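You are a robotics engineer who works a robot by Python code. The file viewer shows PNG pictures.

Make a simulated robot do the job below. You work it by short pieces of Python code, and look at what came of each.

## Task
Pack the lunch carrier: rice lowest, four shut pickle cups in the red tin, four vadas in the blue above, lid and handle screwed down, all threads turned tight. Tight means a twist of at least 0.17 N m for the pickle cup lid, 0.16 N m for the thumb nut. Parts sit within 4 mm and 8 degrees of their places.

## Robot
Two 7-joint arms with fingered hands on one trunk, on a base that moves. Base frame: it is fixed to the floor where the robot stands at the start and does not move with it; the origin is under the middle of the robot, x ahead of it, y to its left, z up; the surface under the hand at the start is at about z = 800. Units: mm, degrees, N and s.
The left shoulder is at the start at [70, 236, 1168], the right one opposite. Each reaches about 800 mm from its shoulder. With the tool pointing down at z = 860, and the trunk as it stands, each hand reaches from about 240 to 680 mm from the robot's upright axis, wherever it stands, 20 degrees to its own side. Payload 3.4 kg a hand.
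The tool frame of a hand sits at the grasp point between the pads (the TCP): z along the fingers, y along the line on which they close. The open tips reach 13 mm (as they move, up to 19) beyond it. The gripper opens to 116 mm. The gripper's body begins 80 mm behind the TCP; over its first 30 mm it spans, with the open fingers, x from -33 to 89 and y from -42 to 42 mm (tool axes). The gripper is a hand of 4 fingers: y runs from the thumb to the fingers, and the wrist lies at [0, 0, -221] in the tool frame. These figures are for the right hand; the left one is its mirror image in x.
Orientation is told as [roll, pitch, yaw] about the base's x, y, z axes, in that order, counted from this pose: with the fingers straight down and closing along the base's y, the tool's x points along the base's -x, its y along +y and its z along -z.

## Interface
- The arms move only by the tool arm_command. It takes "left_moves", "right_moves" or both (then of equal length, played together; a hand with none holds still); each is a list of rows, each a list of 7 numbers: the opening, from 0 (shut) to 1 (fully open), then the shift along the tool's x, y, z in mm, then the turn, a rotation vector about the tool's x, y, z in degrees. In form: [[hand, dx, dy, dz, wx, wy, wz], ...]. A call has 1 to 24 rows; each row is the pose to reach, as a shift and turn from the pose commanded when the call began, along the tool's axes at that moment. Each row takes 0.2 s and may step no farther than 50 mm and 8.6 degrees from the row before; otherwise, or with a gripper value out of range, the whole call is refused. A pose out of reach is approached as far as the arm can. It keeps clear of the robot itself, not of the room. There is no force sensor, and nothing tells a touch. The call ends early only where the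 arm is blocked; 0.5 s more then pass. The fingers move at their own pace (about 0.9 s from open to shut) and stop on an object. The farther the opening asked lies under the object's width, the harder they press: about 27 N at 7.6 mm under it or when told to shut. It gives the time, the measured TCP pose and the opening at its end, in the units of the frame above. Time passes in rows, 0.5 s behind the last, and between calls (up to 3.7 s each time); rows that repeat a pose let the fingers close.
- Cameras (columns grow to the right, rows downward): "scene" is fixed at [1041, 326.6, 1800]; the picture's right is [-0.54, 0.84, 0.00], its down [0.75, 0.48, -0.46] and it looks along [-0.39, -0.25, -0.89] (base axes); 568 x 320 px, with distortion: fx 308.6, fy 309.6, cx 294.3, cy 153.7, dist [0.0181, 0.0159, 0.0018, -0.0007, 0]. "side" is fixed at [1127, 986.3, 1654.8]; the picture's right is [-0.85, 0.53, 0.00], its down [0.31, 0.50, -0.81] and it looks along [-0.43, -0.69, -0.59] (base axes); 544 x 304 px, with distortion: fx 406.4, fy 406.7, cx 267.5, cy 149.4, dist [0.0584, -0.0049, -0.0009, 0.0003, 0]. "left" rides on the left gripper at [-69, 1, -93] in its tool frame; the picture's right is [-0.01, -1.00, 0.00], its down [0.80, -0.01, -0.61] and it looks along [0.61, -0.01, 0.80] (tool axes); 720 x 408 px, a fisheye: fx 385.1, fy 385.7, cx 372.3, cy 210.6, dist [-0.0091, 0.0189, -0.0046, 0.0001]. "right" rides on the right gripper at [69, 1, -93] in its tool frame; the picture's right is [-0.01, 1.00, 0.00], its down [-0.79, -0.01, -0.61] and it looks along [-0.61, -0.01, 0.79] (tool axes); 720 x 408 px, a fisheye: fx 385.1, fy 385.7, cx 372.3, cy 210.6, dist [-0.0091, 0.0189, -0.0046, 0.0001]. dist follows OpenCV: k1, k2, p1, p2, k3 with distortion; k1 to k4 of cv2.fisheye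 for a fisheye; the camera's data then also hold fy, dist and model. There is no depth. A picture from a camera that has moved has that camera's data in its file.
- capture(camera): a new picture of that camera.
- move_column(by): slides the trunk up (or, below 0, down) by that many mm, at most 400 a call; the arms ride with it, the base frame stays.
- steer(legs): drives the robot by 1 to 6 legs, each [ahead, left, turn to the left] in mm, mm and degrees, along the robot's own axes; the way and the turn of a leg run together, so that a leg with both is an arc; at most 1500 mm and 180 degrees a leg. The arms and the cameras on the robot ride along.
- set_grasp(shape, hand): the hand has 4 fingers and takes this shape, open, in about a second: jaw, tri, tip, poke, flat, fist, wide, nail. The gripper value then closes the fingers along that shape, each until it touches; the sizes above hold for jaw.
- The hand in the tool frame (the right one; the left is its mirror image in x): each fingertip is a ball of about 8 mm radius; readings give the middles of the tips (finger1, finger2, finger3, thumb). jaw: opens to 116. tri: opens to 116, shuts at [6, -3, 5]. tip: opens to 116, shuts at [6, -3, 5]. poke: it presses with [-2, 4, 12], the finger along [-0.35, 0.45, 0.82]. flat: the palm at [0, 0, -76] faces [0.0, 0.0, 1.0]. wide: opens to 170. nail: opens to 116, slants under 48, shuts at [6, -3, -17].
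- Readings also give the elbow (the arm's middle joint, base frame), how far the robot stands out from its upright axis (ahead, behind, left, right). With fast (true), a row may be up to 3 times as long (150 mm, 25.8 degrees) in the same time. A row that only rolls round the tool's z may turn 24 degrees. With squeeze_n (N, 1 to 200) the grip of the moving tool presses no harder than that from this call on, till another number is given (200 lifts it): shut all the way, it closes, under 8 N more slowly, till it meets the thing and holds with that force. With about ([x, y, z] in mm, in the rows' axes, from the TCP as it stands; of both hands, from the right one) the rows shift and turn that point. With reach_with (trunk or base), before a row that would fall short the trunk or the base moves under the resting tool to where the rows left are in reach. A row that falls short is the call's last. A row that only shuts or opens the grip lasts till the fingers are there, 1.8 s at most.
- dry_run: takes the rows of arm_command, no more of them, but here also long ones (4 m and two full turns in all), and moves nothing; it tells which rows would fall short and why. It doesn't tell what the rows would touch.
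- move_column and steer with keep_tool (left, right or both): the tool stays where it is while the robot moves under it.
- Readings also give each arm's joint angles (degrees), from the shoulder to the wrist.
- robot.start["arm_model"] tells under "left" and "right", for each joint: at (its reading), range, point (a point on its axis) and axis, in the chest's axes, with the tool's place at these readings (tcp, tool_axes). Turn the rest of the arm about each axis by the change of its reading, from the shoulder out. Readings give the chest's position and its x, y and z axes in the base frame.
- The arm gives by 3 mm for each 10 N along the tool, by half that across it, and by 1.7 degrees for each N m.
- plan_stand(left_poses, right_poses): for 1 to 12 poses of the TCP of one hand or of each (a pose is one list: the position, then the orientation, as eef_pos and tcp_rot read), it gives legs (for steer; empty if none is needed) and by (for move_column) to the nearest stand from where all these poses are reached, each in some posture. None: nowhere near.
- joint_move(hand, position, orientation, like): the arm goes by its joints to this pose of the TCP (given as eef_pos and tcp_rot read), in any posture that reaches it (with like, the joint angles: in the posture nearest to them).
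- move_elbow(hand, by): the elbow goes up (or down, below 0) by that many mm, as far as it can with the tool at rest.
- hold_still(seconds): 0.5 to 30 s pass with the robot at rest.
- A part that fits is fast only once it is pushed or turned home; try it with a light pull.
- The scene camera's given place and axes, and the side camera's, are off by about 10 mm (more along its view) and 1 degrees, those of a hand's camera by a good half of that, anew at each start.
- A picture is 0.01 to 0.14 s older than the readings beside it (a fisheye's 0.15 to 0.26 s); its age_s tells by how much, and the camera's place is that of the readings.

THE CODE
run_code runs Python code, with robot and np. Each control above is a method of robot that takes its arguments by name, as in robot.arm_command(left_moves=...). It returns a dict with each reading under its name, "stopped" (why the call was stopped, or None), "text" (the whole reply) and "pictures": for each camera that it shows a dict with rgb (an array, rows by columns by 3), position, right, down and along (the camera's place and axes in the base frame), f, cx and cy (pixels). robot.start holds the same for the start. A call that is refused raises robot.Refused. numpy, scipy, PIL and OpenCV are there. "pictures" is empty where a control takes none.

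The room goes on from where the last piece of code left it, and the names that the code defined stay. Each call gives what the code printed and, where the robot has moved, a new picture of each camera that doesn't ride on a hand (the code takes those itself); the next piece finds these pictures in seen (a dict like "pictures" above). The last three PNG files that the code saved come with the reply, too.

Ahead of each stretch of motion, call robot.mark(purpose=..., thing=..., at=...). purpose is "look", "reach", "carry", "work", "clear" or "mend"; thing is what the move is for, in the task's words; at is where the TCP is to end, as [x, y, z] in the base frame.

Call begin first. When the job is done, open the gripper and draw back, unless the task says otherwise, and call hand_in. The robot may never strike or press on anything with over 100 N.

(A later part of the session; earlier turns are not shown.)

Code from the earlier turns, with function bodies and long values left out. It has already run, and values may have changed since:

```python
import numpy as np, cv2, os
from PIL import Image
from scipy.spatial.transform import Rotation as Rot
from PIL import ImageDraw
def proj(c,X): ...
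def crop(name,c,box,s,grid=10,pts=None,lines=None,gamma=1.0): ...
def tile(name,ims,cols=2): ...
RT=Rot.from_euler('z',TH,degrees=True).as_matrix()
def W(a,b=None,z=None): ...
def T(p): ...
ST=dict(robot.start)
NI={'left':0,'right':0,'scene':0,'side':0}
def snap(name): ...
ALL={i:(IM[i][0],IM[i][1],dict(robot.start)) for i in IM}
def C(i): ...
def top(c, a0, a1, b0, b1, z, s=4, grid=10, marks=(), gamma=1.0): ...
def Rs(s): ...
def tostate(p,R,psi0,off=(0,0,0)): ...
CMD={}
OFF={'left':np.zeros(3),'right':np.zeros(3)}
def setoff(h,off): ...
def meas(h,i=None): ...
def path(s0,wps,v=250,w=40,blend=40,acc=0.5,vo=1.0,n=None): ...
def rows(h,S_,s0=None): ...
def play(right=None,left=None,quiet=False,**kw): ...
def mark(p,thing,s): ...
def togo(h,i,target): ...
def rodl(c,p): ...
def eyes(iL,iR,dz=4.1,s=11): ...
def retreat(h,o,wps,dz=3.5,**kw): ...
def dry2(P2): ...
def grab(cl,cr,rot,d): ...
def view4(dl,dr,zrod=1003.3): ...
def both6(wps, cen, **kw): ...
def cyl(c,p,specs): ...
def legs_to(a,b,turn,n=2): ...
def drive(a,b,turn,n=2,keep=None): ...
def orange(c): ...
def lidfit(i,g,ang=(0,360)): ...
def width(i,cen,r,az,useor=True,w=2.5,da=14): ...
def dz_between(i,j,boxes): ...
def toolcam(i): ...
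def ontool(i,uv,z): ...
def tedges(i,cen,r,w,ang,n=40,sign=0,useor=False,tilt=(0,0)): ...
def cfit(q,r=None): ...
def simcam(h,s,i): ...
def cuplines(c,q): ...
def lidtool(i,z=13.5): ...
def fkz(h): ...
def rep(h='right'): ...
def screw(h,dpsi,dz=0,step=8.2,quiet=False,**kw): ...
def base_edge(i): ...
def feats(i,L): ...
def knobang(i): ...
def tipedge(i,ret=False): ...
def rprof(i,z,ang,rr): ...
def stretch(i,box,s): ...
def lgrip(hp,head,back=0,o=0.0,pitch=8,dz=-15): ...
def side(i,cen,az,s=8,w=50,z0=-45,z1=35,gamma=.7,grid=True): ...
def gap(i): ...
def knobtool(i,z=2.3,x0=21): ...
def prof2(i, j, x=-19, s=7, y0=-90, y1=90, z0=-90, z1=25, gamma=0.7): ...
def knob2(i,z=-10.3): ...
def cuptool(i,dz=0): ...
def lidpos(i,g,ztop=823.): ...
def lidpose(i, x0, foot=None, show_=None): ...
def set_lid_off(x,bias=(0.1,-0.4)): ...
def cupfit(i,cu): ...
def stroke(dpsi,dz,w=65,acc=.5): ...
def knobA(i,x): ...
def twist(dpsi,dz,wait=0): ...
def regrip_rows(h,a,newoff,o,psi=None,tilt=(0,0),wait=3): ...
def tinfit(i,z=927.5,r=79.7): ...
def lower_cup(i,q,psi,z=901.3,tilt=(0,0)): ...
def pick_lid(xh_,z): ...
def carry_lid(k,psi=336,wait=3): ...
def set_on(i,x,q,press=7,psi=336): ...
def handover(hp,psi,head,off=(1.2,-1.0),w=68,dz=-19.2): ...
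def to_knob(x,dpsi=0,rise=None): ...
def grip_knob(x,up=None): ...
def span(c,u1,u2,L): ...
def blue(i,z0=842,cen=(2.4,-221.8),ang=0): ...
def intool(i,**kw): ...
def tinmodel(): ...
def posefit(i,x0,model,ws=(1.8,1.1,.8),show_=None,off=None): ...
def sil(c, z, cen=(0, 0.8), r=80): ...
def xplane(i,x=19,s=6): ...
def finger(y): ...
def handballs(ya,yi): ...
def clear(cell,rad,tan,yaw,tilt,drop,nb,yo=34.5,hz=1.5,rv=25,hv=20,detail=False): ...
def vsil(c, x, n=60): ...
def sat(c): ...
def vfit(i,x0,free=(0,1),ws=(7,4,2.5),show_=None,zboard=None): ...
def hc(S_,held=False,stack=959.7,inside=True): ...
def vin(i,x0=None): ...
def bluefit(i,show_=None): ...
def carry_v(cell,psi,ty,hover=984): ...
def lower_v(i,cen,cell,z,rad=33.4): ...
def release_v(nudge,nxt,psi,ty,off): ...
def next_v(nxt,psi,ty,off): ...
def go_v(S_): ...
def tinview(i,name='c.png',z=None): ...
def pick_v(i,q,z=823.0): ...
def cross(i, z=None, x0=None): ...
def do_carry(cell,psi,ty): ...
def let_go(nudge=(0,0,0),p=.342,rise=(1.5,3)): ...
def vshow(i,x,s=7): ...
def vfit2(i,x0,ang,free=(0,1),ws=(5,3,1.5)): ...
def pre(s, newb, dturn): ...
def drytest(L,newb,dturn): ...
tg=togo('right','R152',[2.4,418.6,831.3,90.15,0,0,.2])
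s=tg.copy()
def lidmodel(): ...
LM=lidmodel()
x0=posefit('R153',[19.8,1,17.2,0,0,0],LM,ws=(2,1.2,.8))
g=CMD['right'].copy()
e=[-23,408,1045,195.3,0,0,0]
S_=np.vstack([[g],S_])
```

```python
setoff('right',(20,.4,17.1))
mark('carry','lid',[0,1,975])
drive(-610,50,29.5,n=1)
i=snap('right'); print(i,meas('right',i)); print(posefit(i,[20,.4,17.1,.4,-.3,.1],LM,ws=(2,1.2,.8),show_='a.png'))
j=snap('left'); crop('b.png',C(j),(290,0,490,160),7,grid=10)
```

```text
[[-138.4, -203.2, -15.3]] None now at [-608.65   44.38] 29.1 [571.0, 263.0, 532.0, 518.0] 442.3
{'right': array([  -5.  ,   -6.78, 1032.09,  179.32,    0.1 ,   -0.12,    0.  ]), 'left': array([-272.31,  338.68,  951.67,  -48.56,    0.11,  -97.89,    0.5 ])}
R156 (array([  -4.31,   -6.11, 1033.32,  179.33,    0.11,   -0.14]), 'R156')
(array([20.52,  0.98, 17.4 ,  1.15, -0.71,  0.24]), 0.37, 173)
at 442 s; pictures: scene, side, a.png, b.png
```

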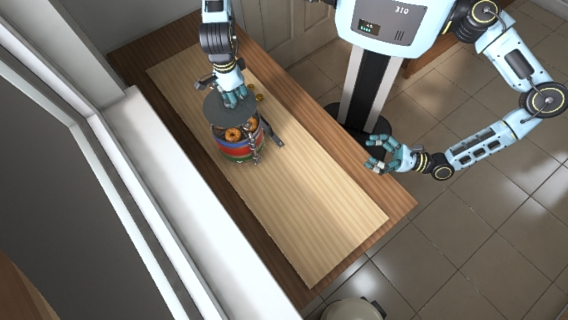

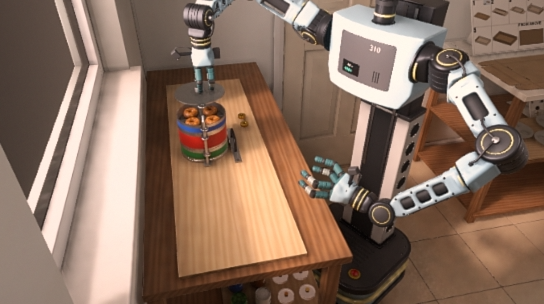

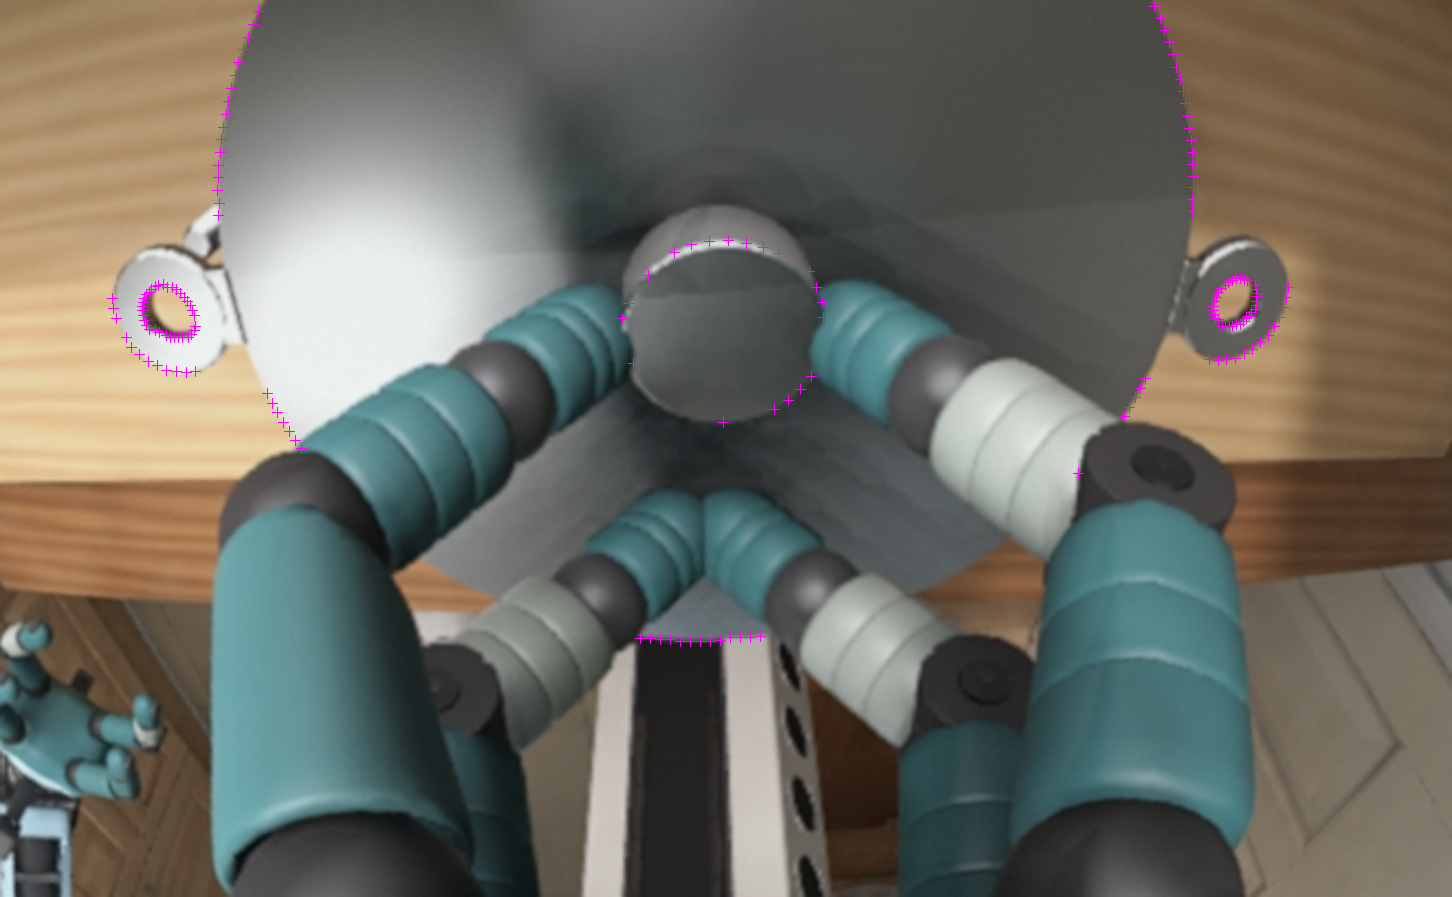

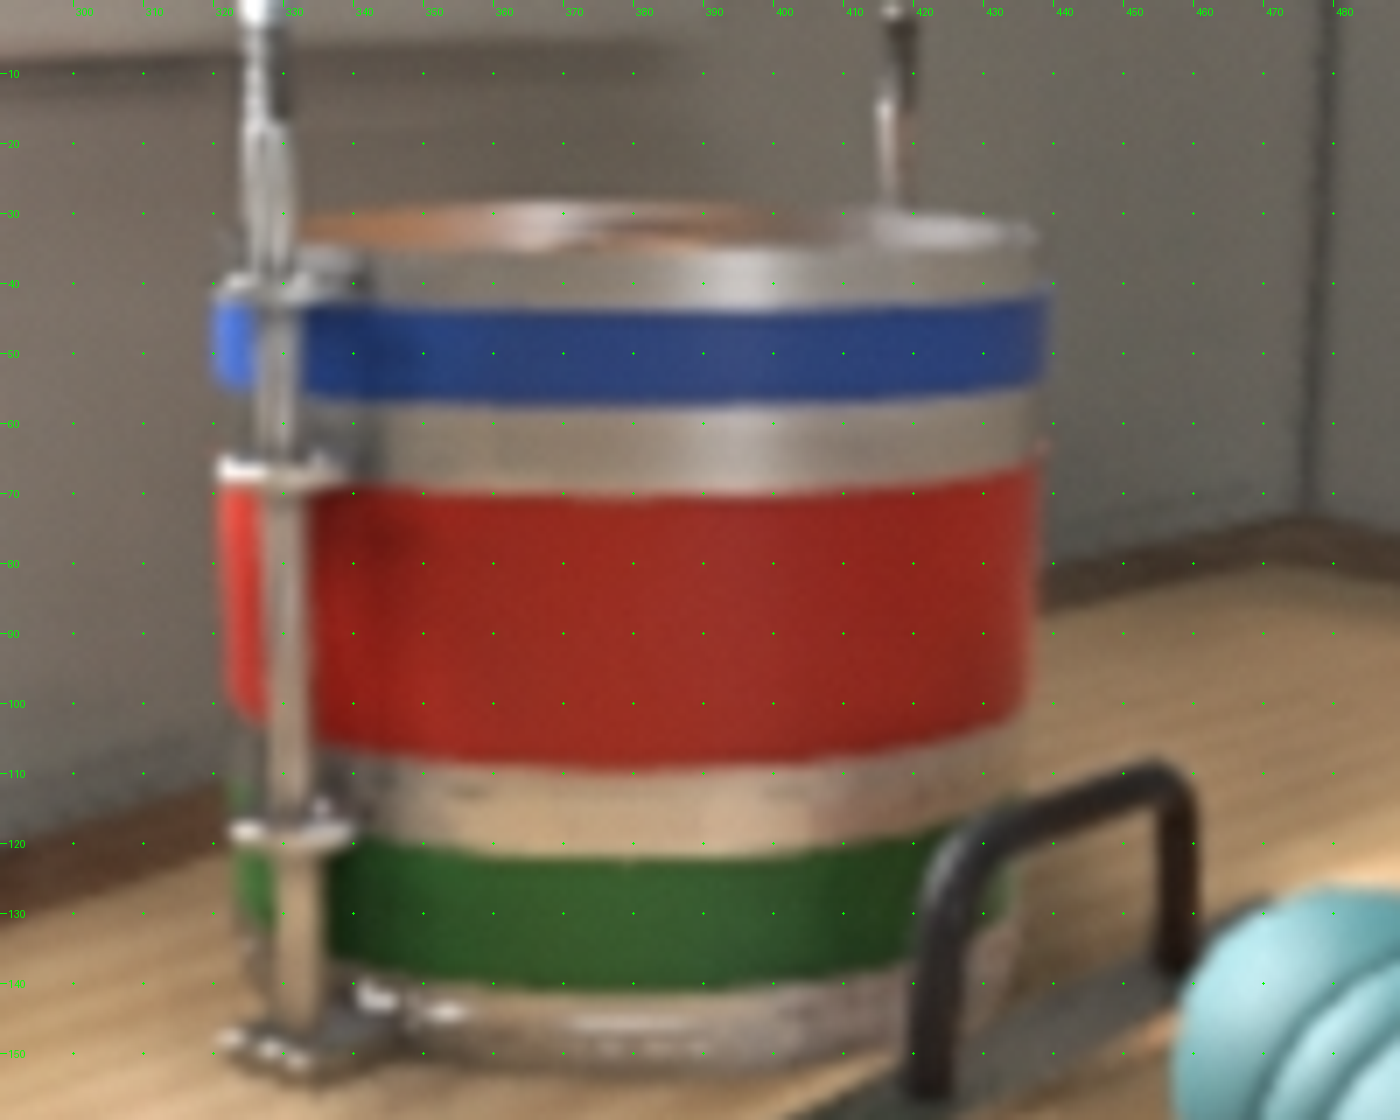

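```python
c=C('R156'); print(T(c['position']))
tile('a.png',[top(c,-25,25,68,118,1004.6,12,5,marks=[(.4,93.6,3.5)]),top(c,-25,25,68,118,1033.2,12,5),top(c,-25,25,-125,-75,1033.2,12,5)],3)
print(blue('R156',z0=1033,cen=(-4,-6.5),ang=89.3))
```

```text
[  51.31   -2.32 1148.66]
(array([  -3.9,   -5.1, 1032.6]), np.float64(89.69), (np.float64(5.32), 0.21, 60), (np.float64(4.76), 0.07, 56))
at 442 s; pictures: a.png
```

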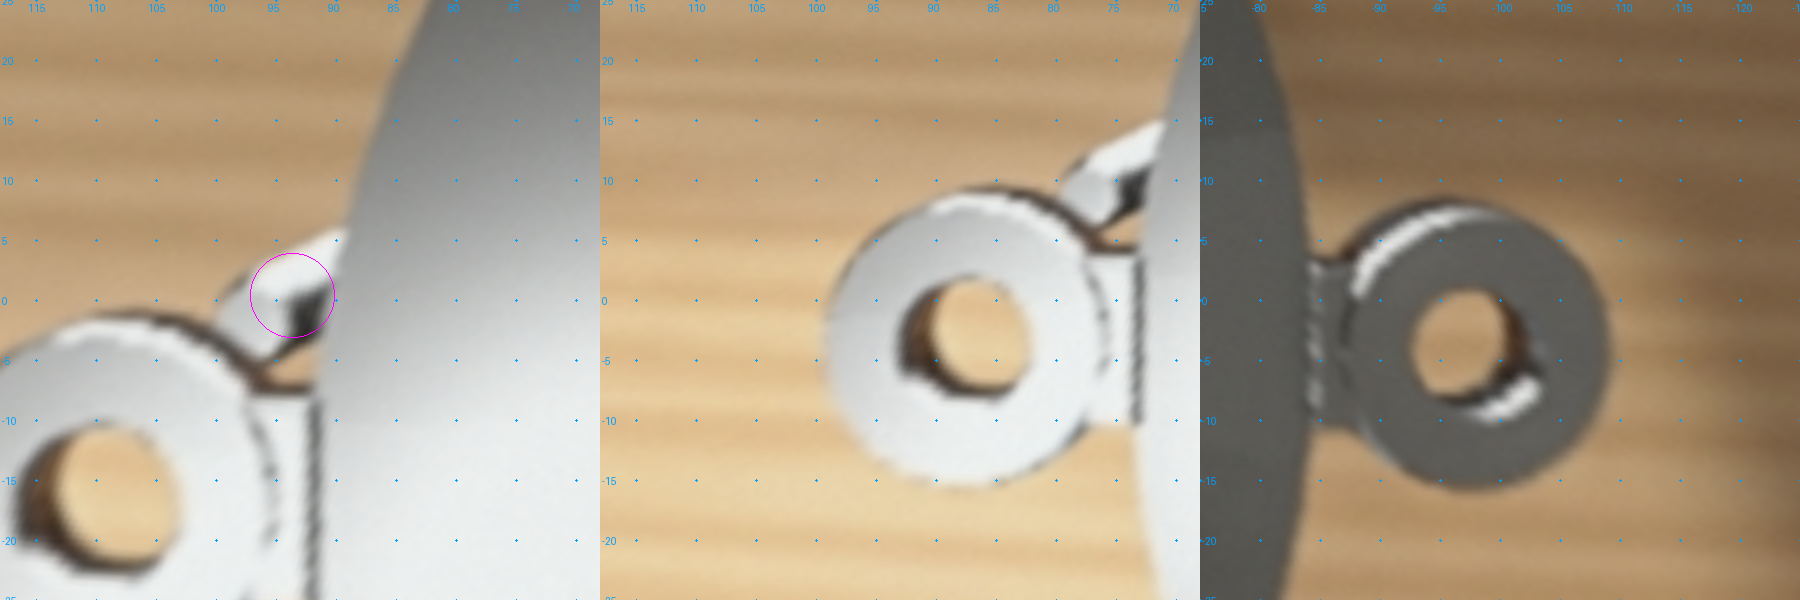

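```python
g=CMD['right'].copy(); e=g.copy(); e[:3]+=[4.2,7.4,-21.5]; e[3]+=1.1; e[4]=-.4; e[5]=.3
m_=e.copy(); m_[2]=e[2]+7
play(right=path(g,[m_,e],v=50,blend=4,acc=.4)); rep(); i='R%d'%NI['right']; c=C(i); x=posefit(i,[20.3,.7,17.2,.8,-.5,.2],LM); print(x)
m=meas('right',i)[0]; ze=m[2]+17.1-x[0][2]; print(ze)
tile('b.png',[top(c,-25,25,68,118,ze,12,5),top(c,-25,25,-118,-68,ze,12,5)])
j=snap('left'); crop('a.png',C(j),(290,0,490,60),7,grid=10)
```

```text
right R157 t 443.7 meas [  -0.04   -1.37 1011.28  180.43   -0.28    0.14] err [ 0.76 -1.99  0.69  0.02  0.12 -0.16] w 15.6 
  q [-40.8, 128.9, 37.5, 94.5, -62.4, 78.7, -34.4] elbow [-214. -238. 1296.] chest z 1170.5 
  tips [[18.6, 18.0, 3.7], [-18.9, 3.7, 4.4], [-19.1, -6.1, 4.9], [17.5, -18.8, 3.9]]
  cmd [  -0.8     0.62 1010.59  180.42   -0.4     0.3     0.  ] read [  -0.49   -0.09 1009.87  180.4    -0.3     0.2 ] fk [  -3.5   -2.9 1011.3] [210.0, -140.0]
(array([20.35,  0.95, 17.37,  1.01, -0.44,  0.16]), 0.29, 162)
1011.0096504028028
at 444 s; pictures: scene, side, b.png, a.png
```

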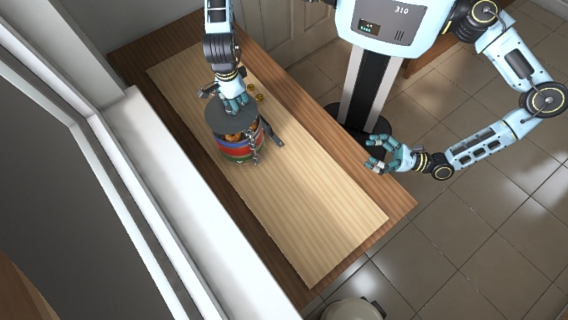

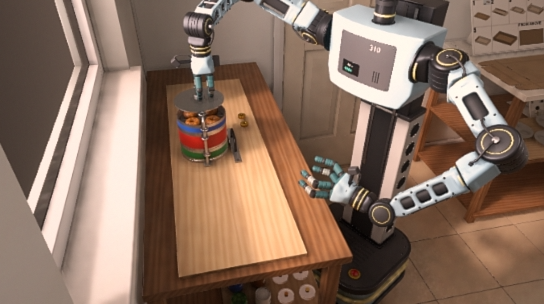

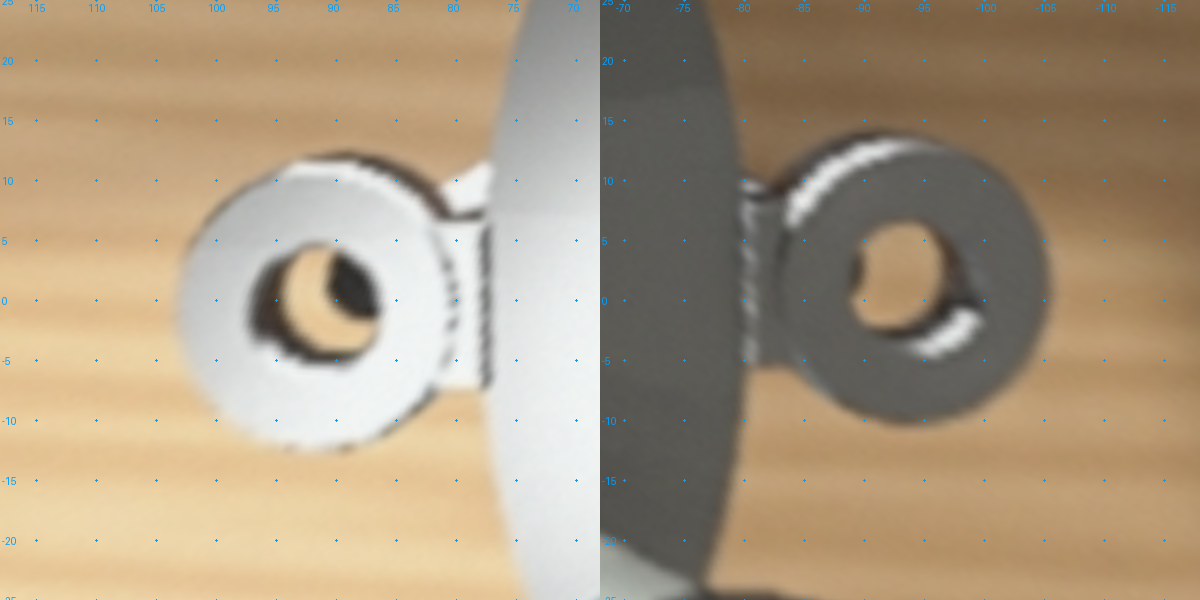

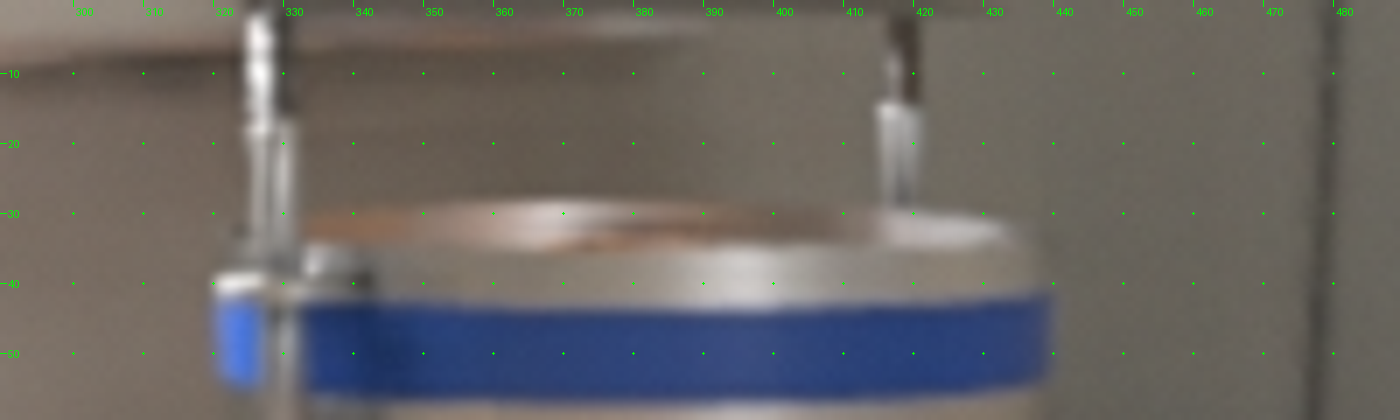

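```python
g=CMD['right'].copy(); e=g.copy(); e[:3]+=[-1.5,2.0,-7.5]; m_=e.copy(); m_[2]=g[2]-2.5
play(right=[m_,m_,(m_+e)/2,e]); rep(); i='R%d'%NI['right']; c=C(i); x=posefit(i,[20.3,.7,17.2,.8,-.5,.2],LM); print(x)
m=meas('right',i)[0]; ze=m[2]+17.1-x[0][2]; print(ze)
tile('b.png',[top(c,-25,25,68,118,ze,12,5),top(c,-25,25,-118,-68,ze,12,5)])
j=snap('left'); crop('a.png',C(j),(290,0,490,60),7,grid=10)
```

```text
right R158 t 444.8 meas [  -1.85    2.31 1003.68  180.44   -0.19    0.14] err [ 0.45 -0.31  0.59  0.03  0.21 -0.16] w 15.6 
  q [-41.5, 129.1, 37.2, 95.0, -62.7, 77.5, -34.0] elbow [-214. -232. 1296.] chest z 1170.5 
  tips [[18.6, 18.0, 3.7], [-18.9, 3.7, 4.4], [-19.1, -6.1, 4.9], [17.5, -18.8, 3.9]]
  cmd [  -2.3     2.62 1003.09  180.42   -0.4     0.3     0.  ] read [  -0.79    2.66 1003.67  180.4    -0.3     0.2 ] fk [  -4.4   -0.7 1003.6] [210.0, -140.0]
(array([19.75,  0.62, 17.21,  0.56, -0.03,  0.57]), 0.4, 164)
1003.5684671865882
at 445 s; pictures: scene, side, b.png, a.png
```

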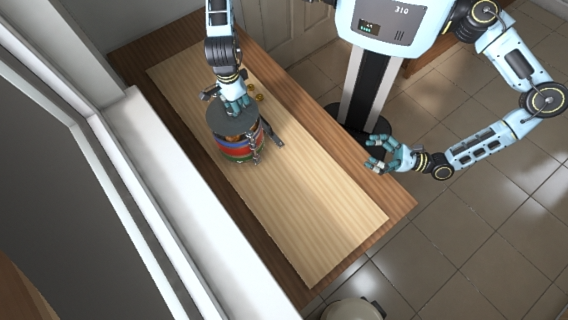

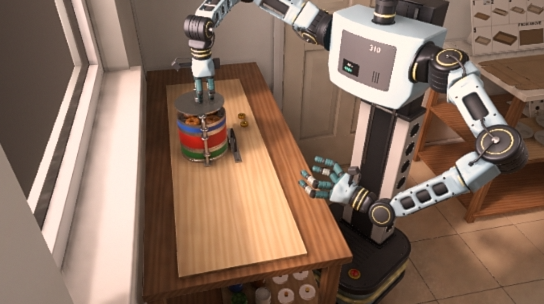

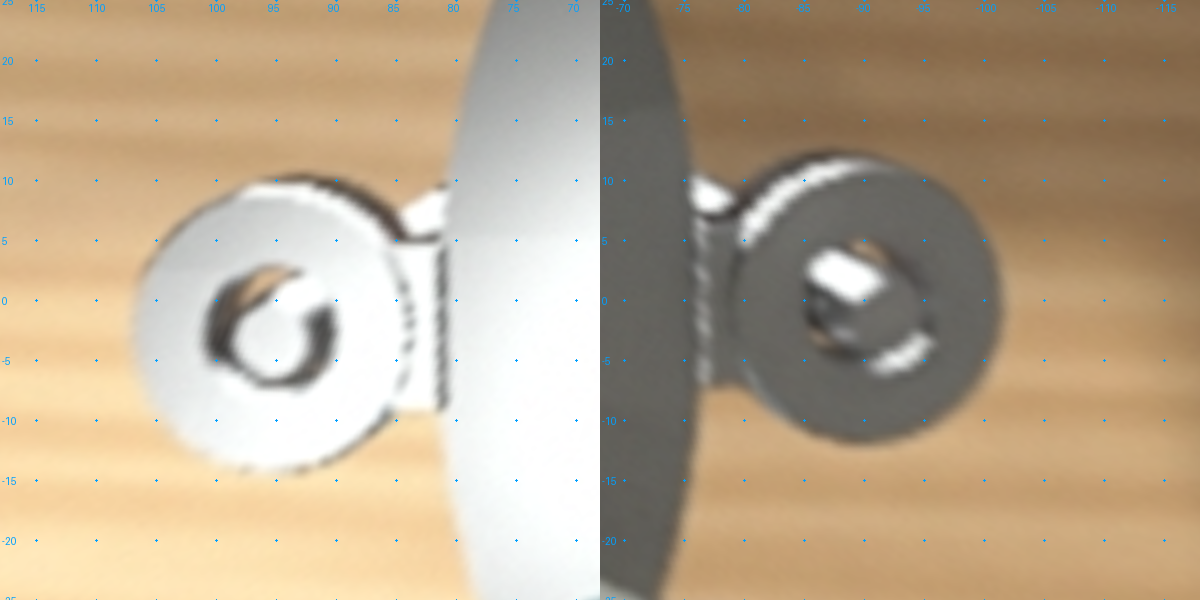

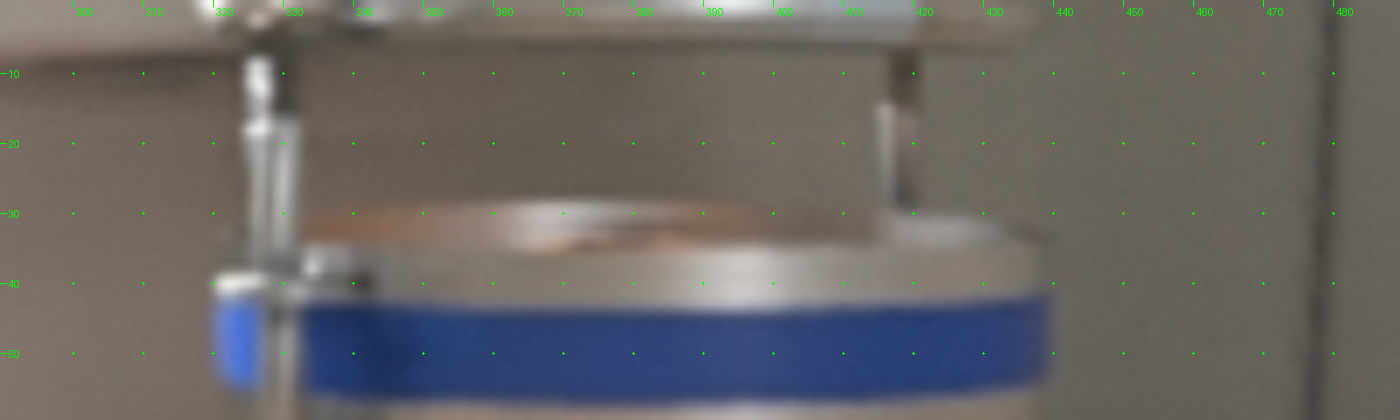

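```python
g=CMD['right'].copy(); e=g.copy(); e[:3]+=[0,-.8,-39.5]
play(right=path(g,[e],v=50,acc=.6)); rep(); i='R%d'%NI['right']; c=C(i); x=posefit(i,[20.,.7,17.2,.6,-.2,.3],LM,show_='b.png'); print(x)
m=meas('right',i)[0]; ze=m[2]+17.1-x[0][2]; print(ze)
j=snap('left'); crop('a.png',C(j),(300,0,460,80),9,grid=10)
crop('c.png',C(snap('side')),(160,80,250,170),11,grid=0)
```

```text
right R159 t 446.5 meas [ -1.44   1.96 965.87 180.53  -0.25   0.27] err [ 0.86  0.14  2.28  0.11  0.15 -0.03] w 15.6 
  q [-44.7, 128.9, 35.2, 96.8, -64.9, 72.1, -32.8] elbow [-205. -231. 1284.] chest z 1171.0 
  tips [[18.6, 18.0, 3.7], [-18.9, 3.7, 4.4], [-19.1, -6.1, 4.9], [17.5, -18.8, 3.9]]
  cmd [ -2.3    1.82 963.59 180.42  -0.4    0.3    0.  ] read [ -3.88   1.61 965.31 180.4   -0.3    0.3 ] fk [ -5.5   0.7 966.6] [210.0, -140.0]
(array([20.06,  0.74, 17.06,  0.55,  0.07, -0.05]), 0.37, 148)
965.9090401877597
at 447 s; pictures: scene, side, b.png, a.png, c.png
```

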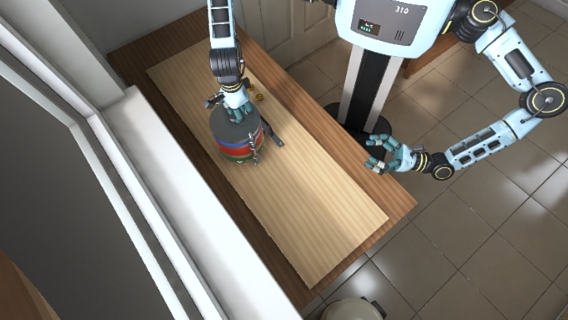

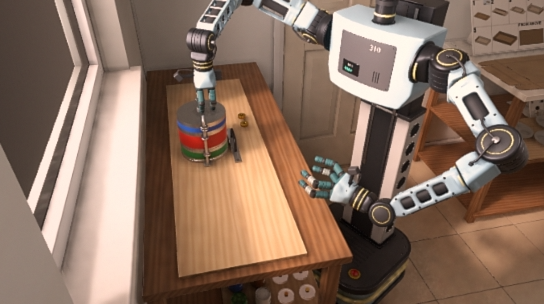

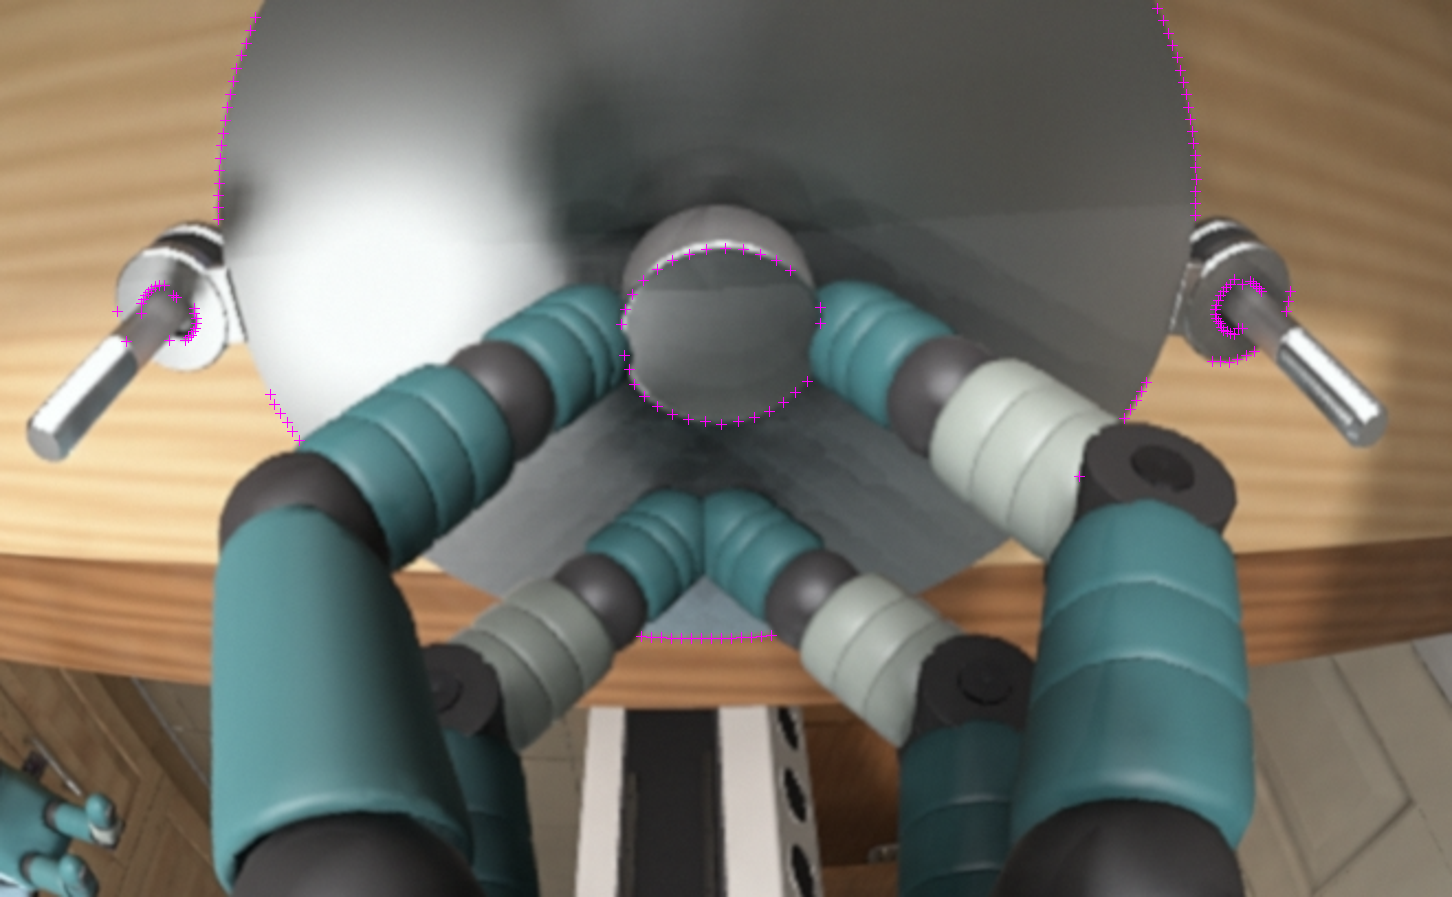

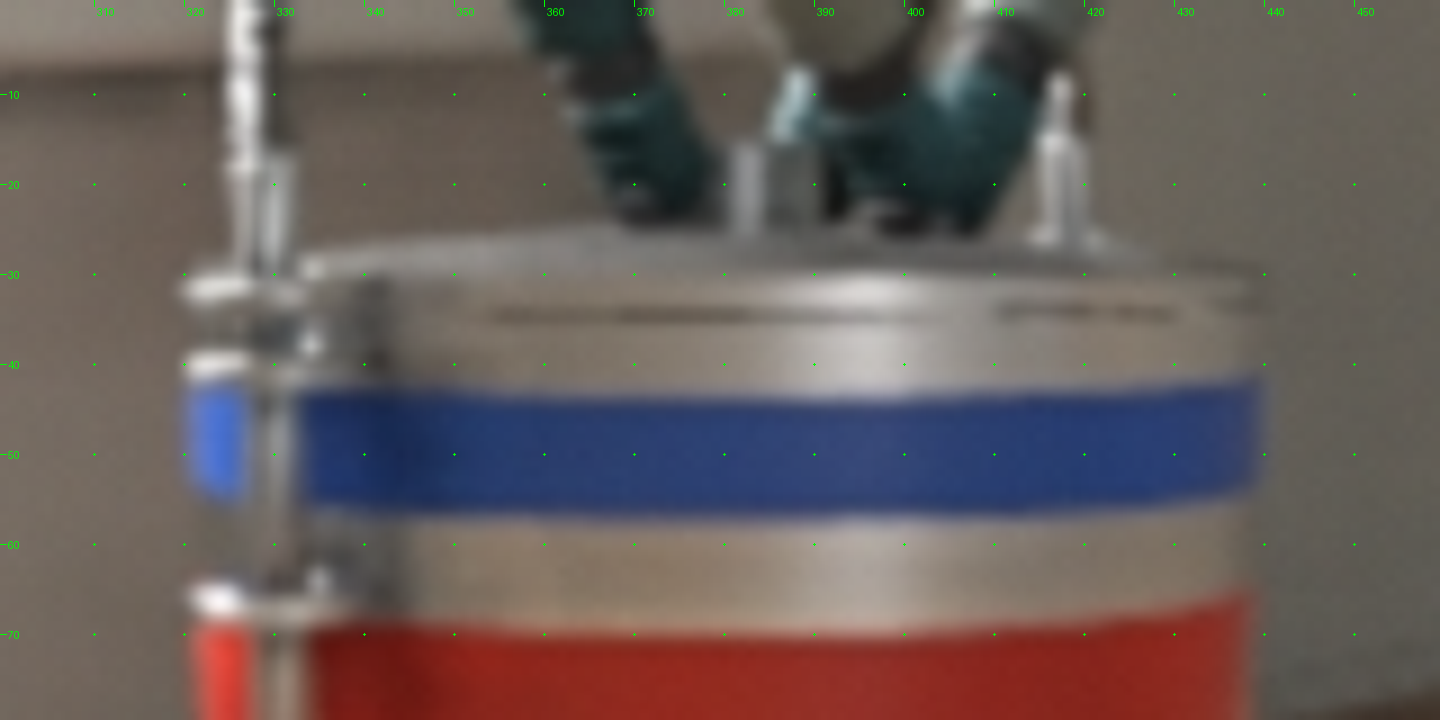

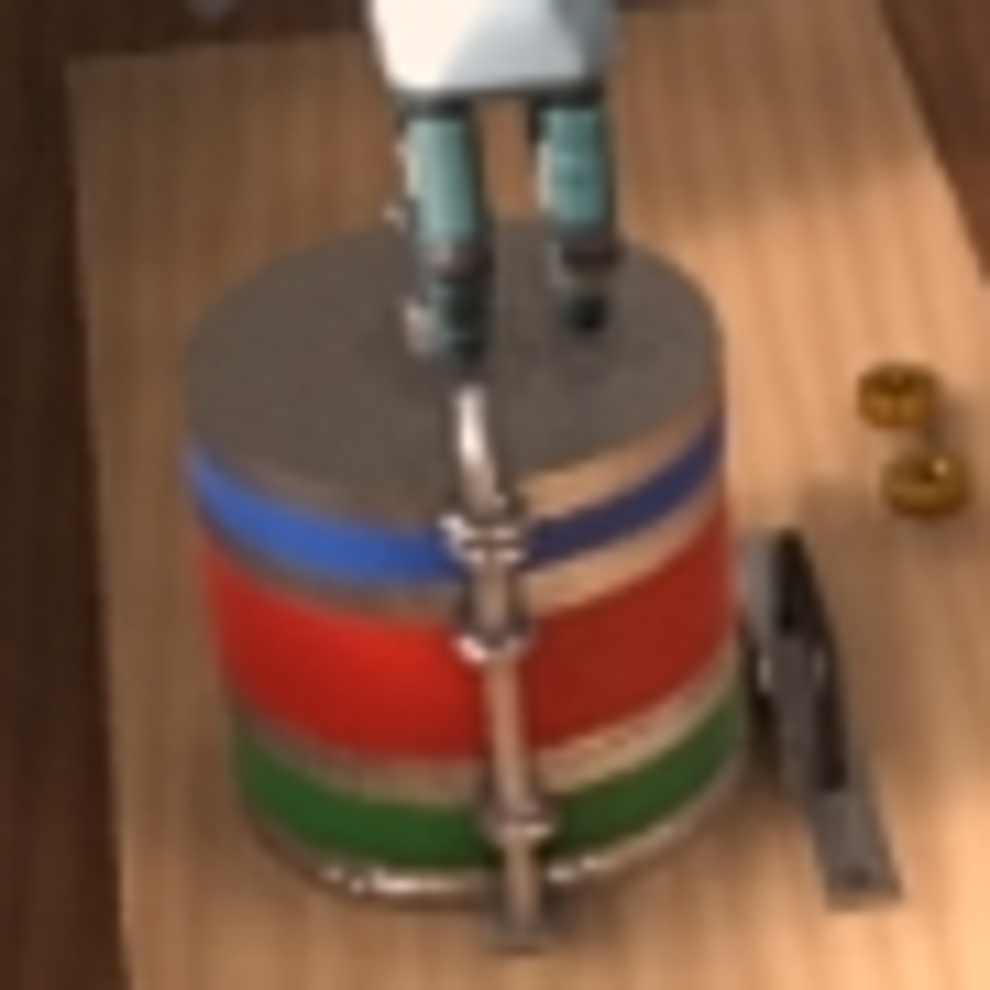

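```python
setoff('right',(0,0,4.7)); g=CMD['right'].copy(); print(g)
HB=np.array([-102.6,-.8,857.]); TX=52
zt=np.array([np.sin(np.radians(TX)),0,-np.cos(np.radians(TX))]); print((RT.T@Rs([0,0,0,90,TX,0])).round(2))
r1=g.copy(); r1[6]=.2; r1[2]+=2
pg=HB-38*zt
S_=np.vstack([[r1,r1],path(r1,[[g[0]-3,g[1],1008,178,0,0,.2],[-140,0,1005,125,22,0,.16],[*(HB-80*zt),92,TX-3,0,.12],[*pg,90,TX,0,.12]],v=170,w=40,blend=[15,45,20],acc=.6)])
hc(S_[4:],stack=965,inside=False); print(len(S_))
hc([[*pg,90,TX,0,.12],[*HB,90,TX,0,.11]],stack=965,inside=False)
o=0
L=[[*HB,90,TX,0,.11],[-125,-.8,880,90,TX,0,o],[-125,0,1060,90,TX,0,o],[0,1,1060,90,TX,0,o],[0,1,1026,90,TX,0,o],[-60,1,1070,90,TX,0,o],[-162,-116,900,180,0,0,o],[-162,-116,825,180,0,0,o]]
print(robot.dry_run(right_moves=rows('right',np.vstack([S_[3::2],L])))['text'].split('\n')[0])
```

```text
[-22.37   2.16 975.89 180.42  -0.4    0.3    0.  ]
[[ 0.   -0.62  0.79]
 [-1.   -0.    0.  ]
 [ 0.   -0.79 -0.62]]
{'rod': (52.6, [-36.0, 2.0, 1007.0]), 'wall': (25.9, [-82.0, 1.0, 1007.0]), 'eye': (63.3, [-36.0, 2.0, 1007.0]), 'board': (44.4, [-133.0, -1.0, 880.0])}
20
{'rod': (103.9, [-103.0, -1.0, 857.0]), 'wall': (2.1, [-103.0, -1.0, 857.0]), 'eye': (95.4, [-103.0, -1.0, 857.0]), 'board': (21.6, [-103.0, -1.0, 857.0])}
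right hand would fall short: row 6, 7, 8, 9, 10, 11, 12, 13, 15, 16, 17 (row 6: joint 4 at its end (1 is at the shoulder); short by 31.0 mm and 16.0 degrees; another posture of the arm reaches the last pose; with reach_with the robot looks for a place from which the rows are in reach)
at 447 s; pictures: scene, side
```

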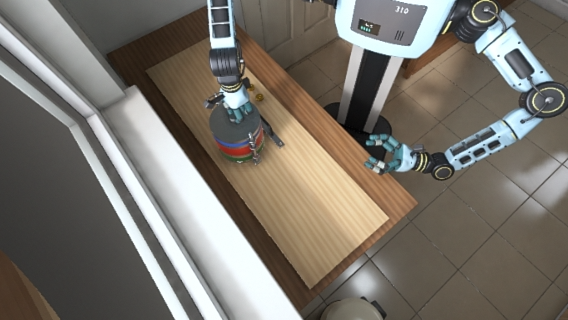

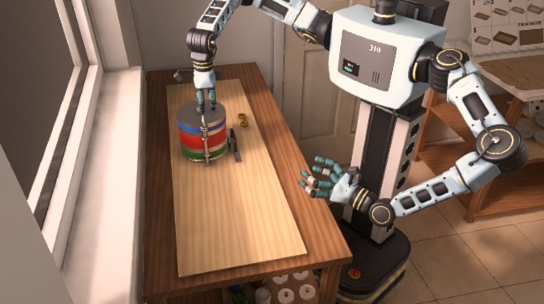

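```python
def aplane(i,a,b0,b1,z0,z1,s=6,gamma=.7):
    c=C(i); Bq,Z=np.meshgrid(np.arange(b1,b0,-1/s),np.arange(z1,z0,-1/s))
    uv=proj(c,W(np.stack([np.full(Bq.size,a),Bq.ravel(),Z.ravel()],1))).reshape(Bq.shape+(2,)).astype(np.float32)
    im=Image.fromarray((255*(cv2.remap(c['rgb'],uv[...,0],uv[...,1],cv2.INTER_CUBIC)/255.)**gamma).astype(np.uint8)); d=ImageDraw.Draw(im)
    for b in range(int(np.ceil(b0/10))*10,int(b1)+1,10):
        d.text(((b1-b)*s-8,2),str(b),fill=(255,0,0))
        for z in range(int(np.ceil(z0/10))*10,int(z1)+1,10): d.ellipse([(b1-b)*s-1.5,(z1-z)*s-1.5,(b1-b)*s+1.5,(z1-z)*s+1.5],fill=(255,0,0))
    for z in range(int(np.ceil(z0/10))*10,int(z1)+1,10): d.text((2,(z1-z)*s-5),str(z),fill=(255,0,0))
    return im
# pictures that see the bar from the side
res=[]
for i,(nm,c,st) in ALL.items():
    if nm not in('left','right'): continue
    o=T(c['position']); P=np.array([[-102.6,-45,857],[-102.6,45,857],[-102.6,0,817.]]); D=W(P)-np.array(c['position'])
    if (D@np.array(c['along'])).min()<=0: continue
    uv=proj(c,W(P))
    if (uv>3).all() and (uv<[717,405]).all():
        d=P[2]+[0,0,30]-o; res.append((round(abs(d[0])/np.linalg.norm(d)**2*1000,2),i,o.round().tolist()))
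res.sort(reverse=True); print(res[:14])
tile('a.png',[aplane(r[1],-102.6,-110,110,800,875,3.5) for r in res[:10]]+[aplane('L%d'%NI['left'],-102.6,-110,110,800,875,3.5),aplane('R126',-102.6,-110,110,800,875,3.5)],2)
```

```text
[(np.float64(2.93), 'R66', [67.0, 67.0, 1004.0]), (np.float64(2.71), 'R91', [67.0, -67.0, 1018.0]), (np.float64(2.68), 'R25', [0.0, -135.0, 945.0]), (np.float64(2.62), 'R118', [67.0, -2.0, 1037.0]), (np.float64(2.55), 'R136', [91.0, -91.0, 1021.0]), (np.float64(2.53), 'L10', [-3.0, 141.0, 945.0]), (np.float64(2.51), 'R24', [2.0, -136.0, 958.0]), (np.float64(2.39), 'L9', [-3.0, 140.0, 958.0]), (np.float64(2.21), 'R135', [94.0, -95.0, 1050.0]), (np.float64(2.05), 'R137', [86.0, -86.0, 1068.0]), (np.float64(2.04), 'R65', [68.0, 71.0, 1070.0]), (np.float64(2.02), 'R145', [45.0, -49.0, 1068.0]), (np.float64(2.02), 'R144', [48.0, -47.0, 1070.0]), (np.float64(1.99), 'R159', [47.0, 2.0, 1076.0])]
at 447 s; pictures: a.png
```

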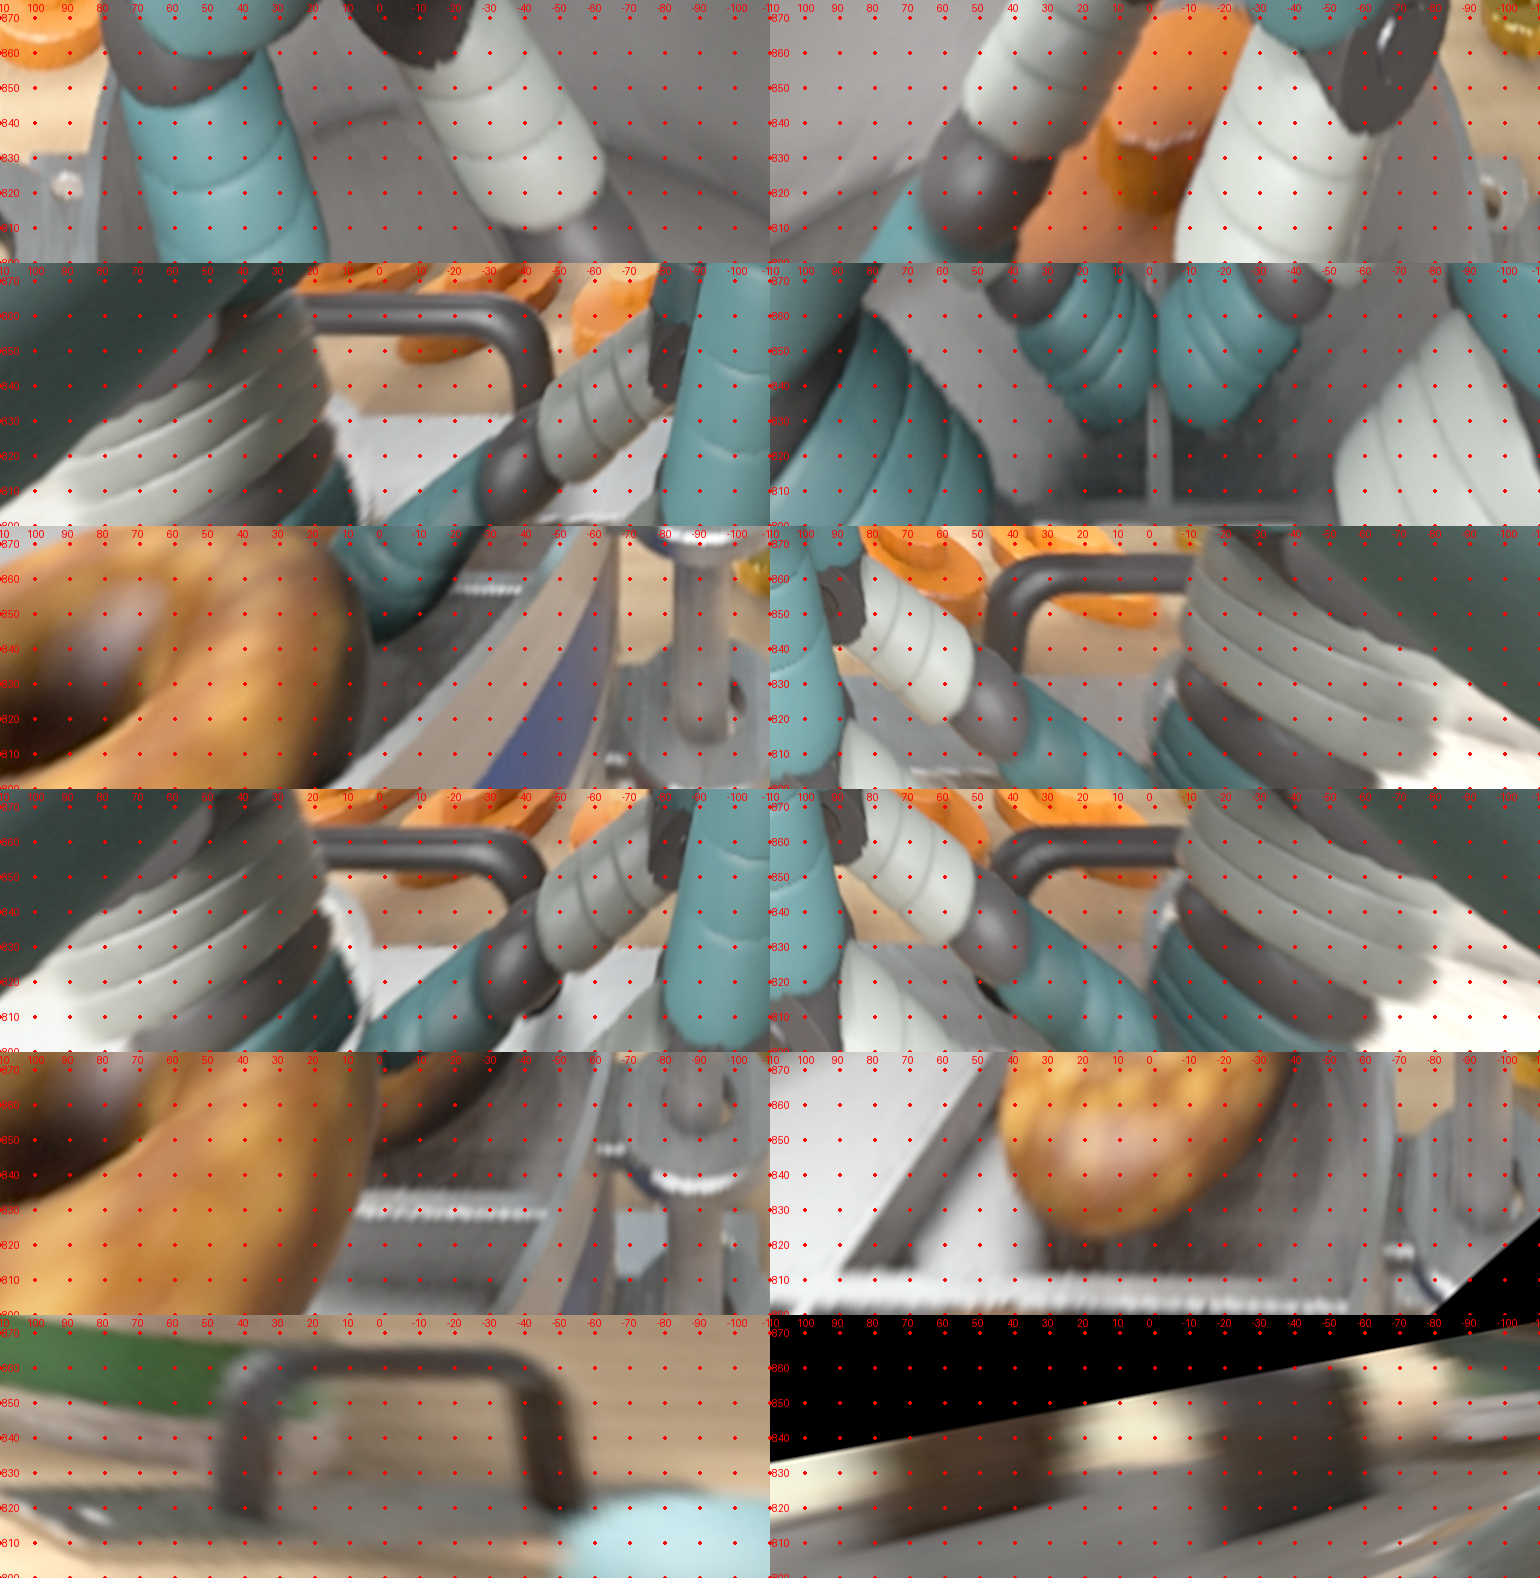

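```python
from scipy.spatial.transform import Slerp
setoff('left',(0,0,4.7)); gl=CMD['left'].copy(); print(gl, ST['left_joint angles'])
def slerp_path(h,s0,wps,upto=1.0,**kw):
    # positions and opening along the way points, orientation by the shortest turn
    e=np.array(wps[-1],float); sl=Slerp([0,1],Rot.from_matrix([Rs(s0),Rs(e)])); ang=np.degrees((Rot.from_matrix(Rs(s0)).inv()*Rot.from_matrix(Rs(e))).magnitude())
    P=path(np.r_[s0[:3],0,0,0,s0[6]],[[*w[:3],ang*w[7],0,0,w[6]] for w in [list(w[:7])+[f] for w,f in zip(wps,kw.pop('fr'))]],**kw); out=[]; ps=s0[3]
    for q in P:
        R=sl(min(max(q[3]/ang,0),1)).as_matrix(); st=tostate(W(q[:3])-R@OFF[h],R,ps,OFF[h]); ps=st[3]; out.append(np.r_[st,q[6]])
    print('turn',ang); return np.array(out)
HB=np.array([-102.6,-.8,859.5])
for TX in(55,62,70):
    zt=np.array([np.sin(np.radians(TX)),0,-np.cos(np.radians(TX))]); pg=HB-40*zt
    SL=slerp_path('left',gl,[[*(HB-95*zt+[0,40,0]),90,TX,0,.25],[*pg,90,TX,0,.17]],fr=[.9,1],v=200,w=40,blend=40,acc=.6)
    L=[[*HB,90,TX,0,.16],[-115,-.8,880,90,TX,0,0],[-120,0,1062,90,TX,0,0],[0,1,1062,90,TX,0,0],[0,1,1029,90,TX,0,0],[-60,1,1060,90,TX,0,0],[-250,300,1000,90,TX,0,0]]
    print(TX,len(SL),SL[-1].round(1),robot.dry_run(left_moves=rows('left',np.vstack([SL[1::2],L])))['text'].split('\n')[0])
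```

```text
[-270.8   336.94  932.81  -48.56    0.11  -97.89    0.5 ] [67.3, 60.4, -112.3, 98.4, -148.7, -54.2, -61.5]
turn 115.72993179842383
55 18 [-135.4   -0.8  882.4   90.    55.    -0.     0.2] left hand would fall short: row 9, 10, 11, 12, 13, 14, 15, 16 (row 9: the arm would meet the robot's body; short by 9.0 mm and 1.0 degrees; the last pose is in reach with the trunk moved by 50.0 mm; with reach_with the robot looks for a place from which the rows are in reach)
turn 111.53065897206362
62 18 [-137.9   -0.8  878.3   90.    62.    -0.     0.2] left hand would fall short: row 9, 10, 11, 13, 14, 15, 16 (row 9: the arm would meet the robot's body; short by 24.0 mm and 4.0 degrees; the last pose is in reach with the trunk moved by 50.0 mm; with reach_with the robot looks for a place from which the rows are in reach)
turn 106.96675438058575
70 17 [-140.2   -0.8  873.2   90.    70.    -0.     0.2] left hand would fall short: row 9, 10, 11, 12, 13, 14, 15 (row 9: the arm would meet the robot's body; short by 42.0 mm and 1.0 degrees; the last pose is in reach with the trunk moved by 50.0 mm; with reach_with the robot looks for a place from which the rows are in reach)
at 447 s; pictures: scene, side
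```

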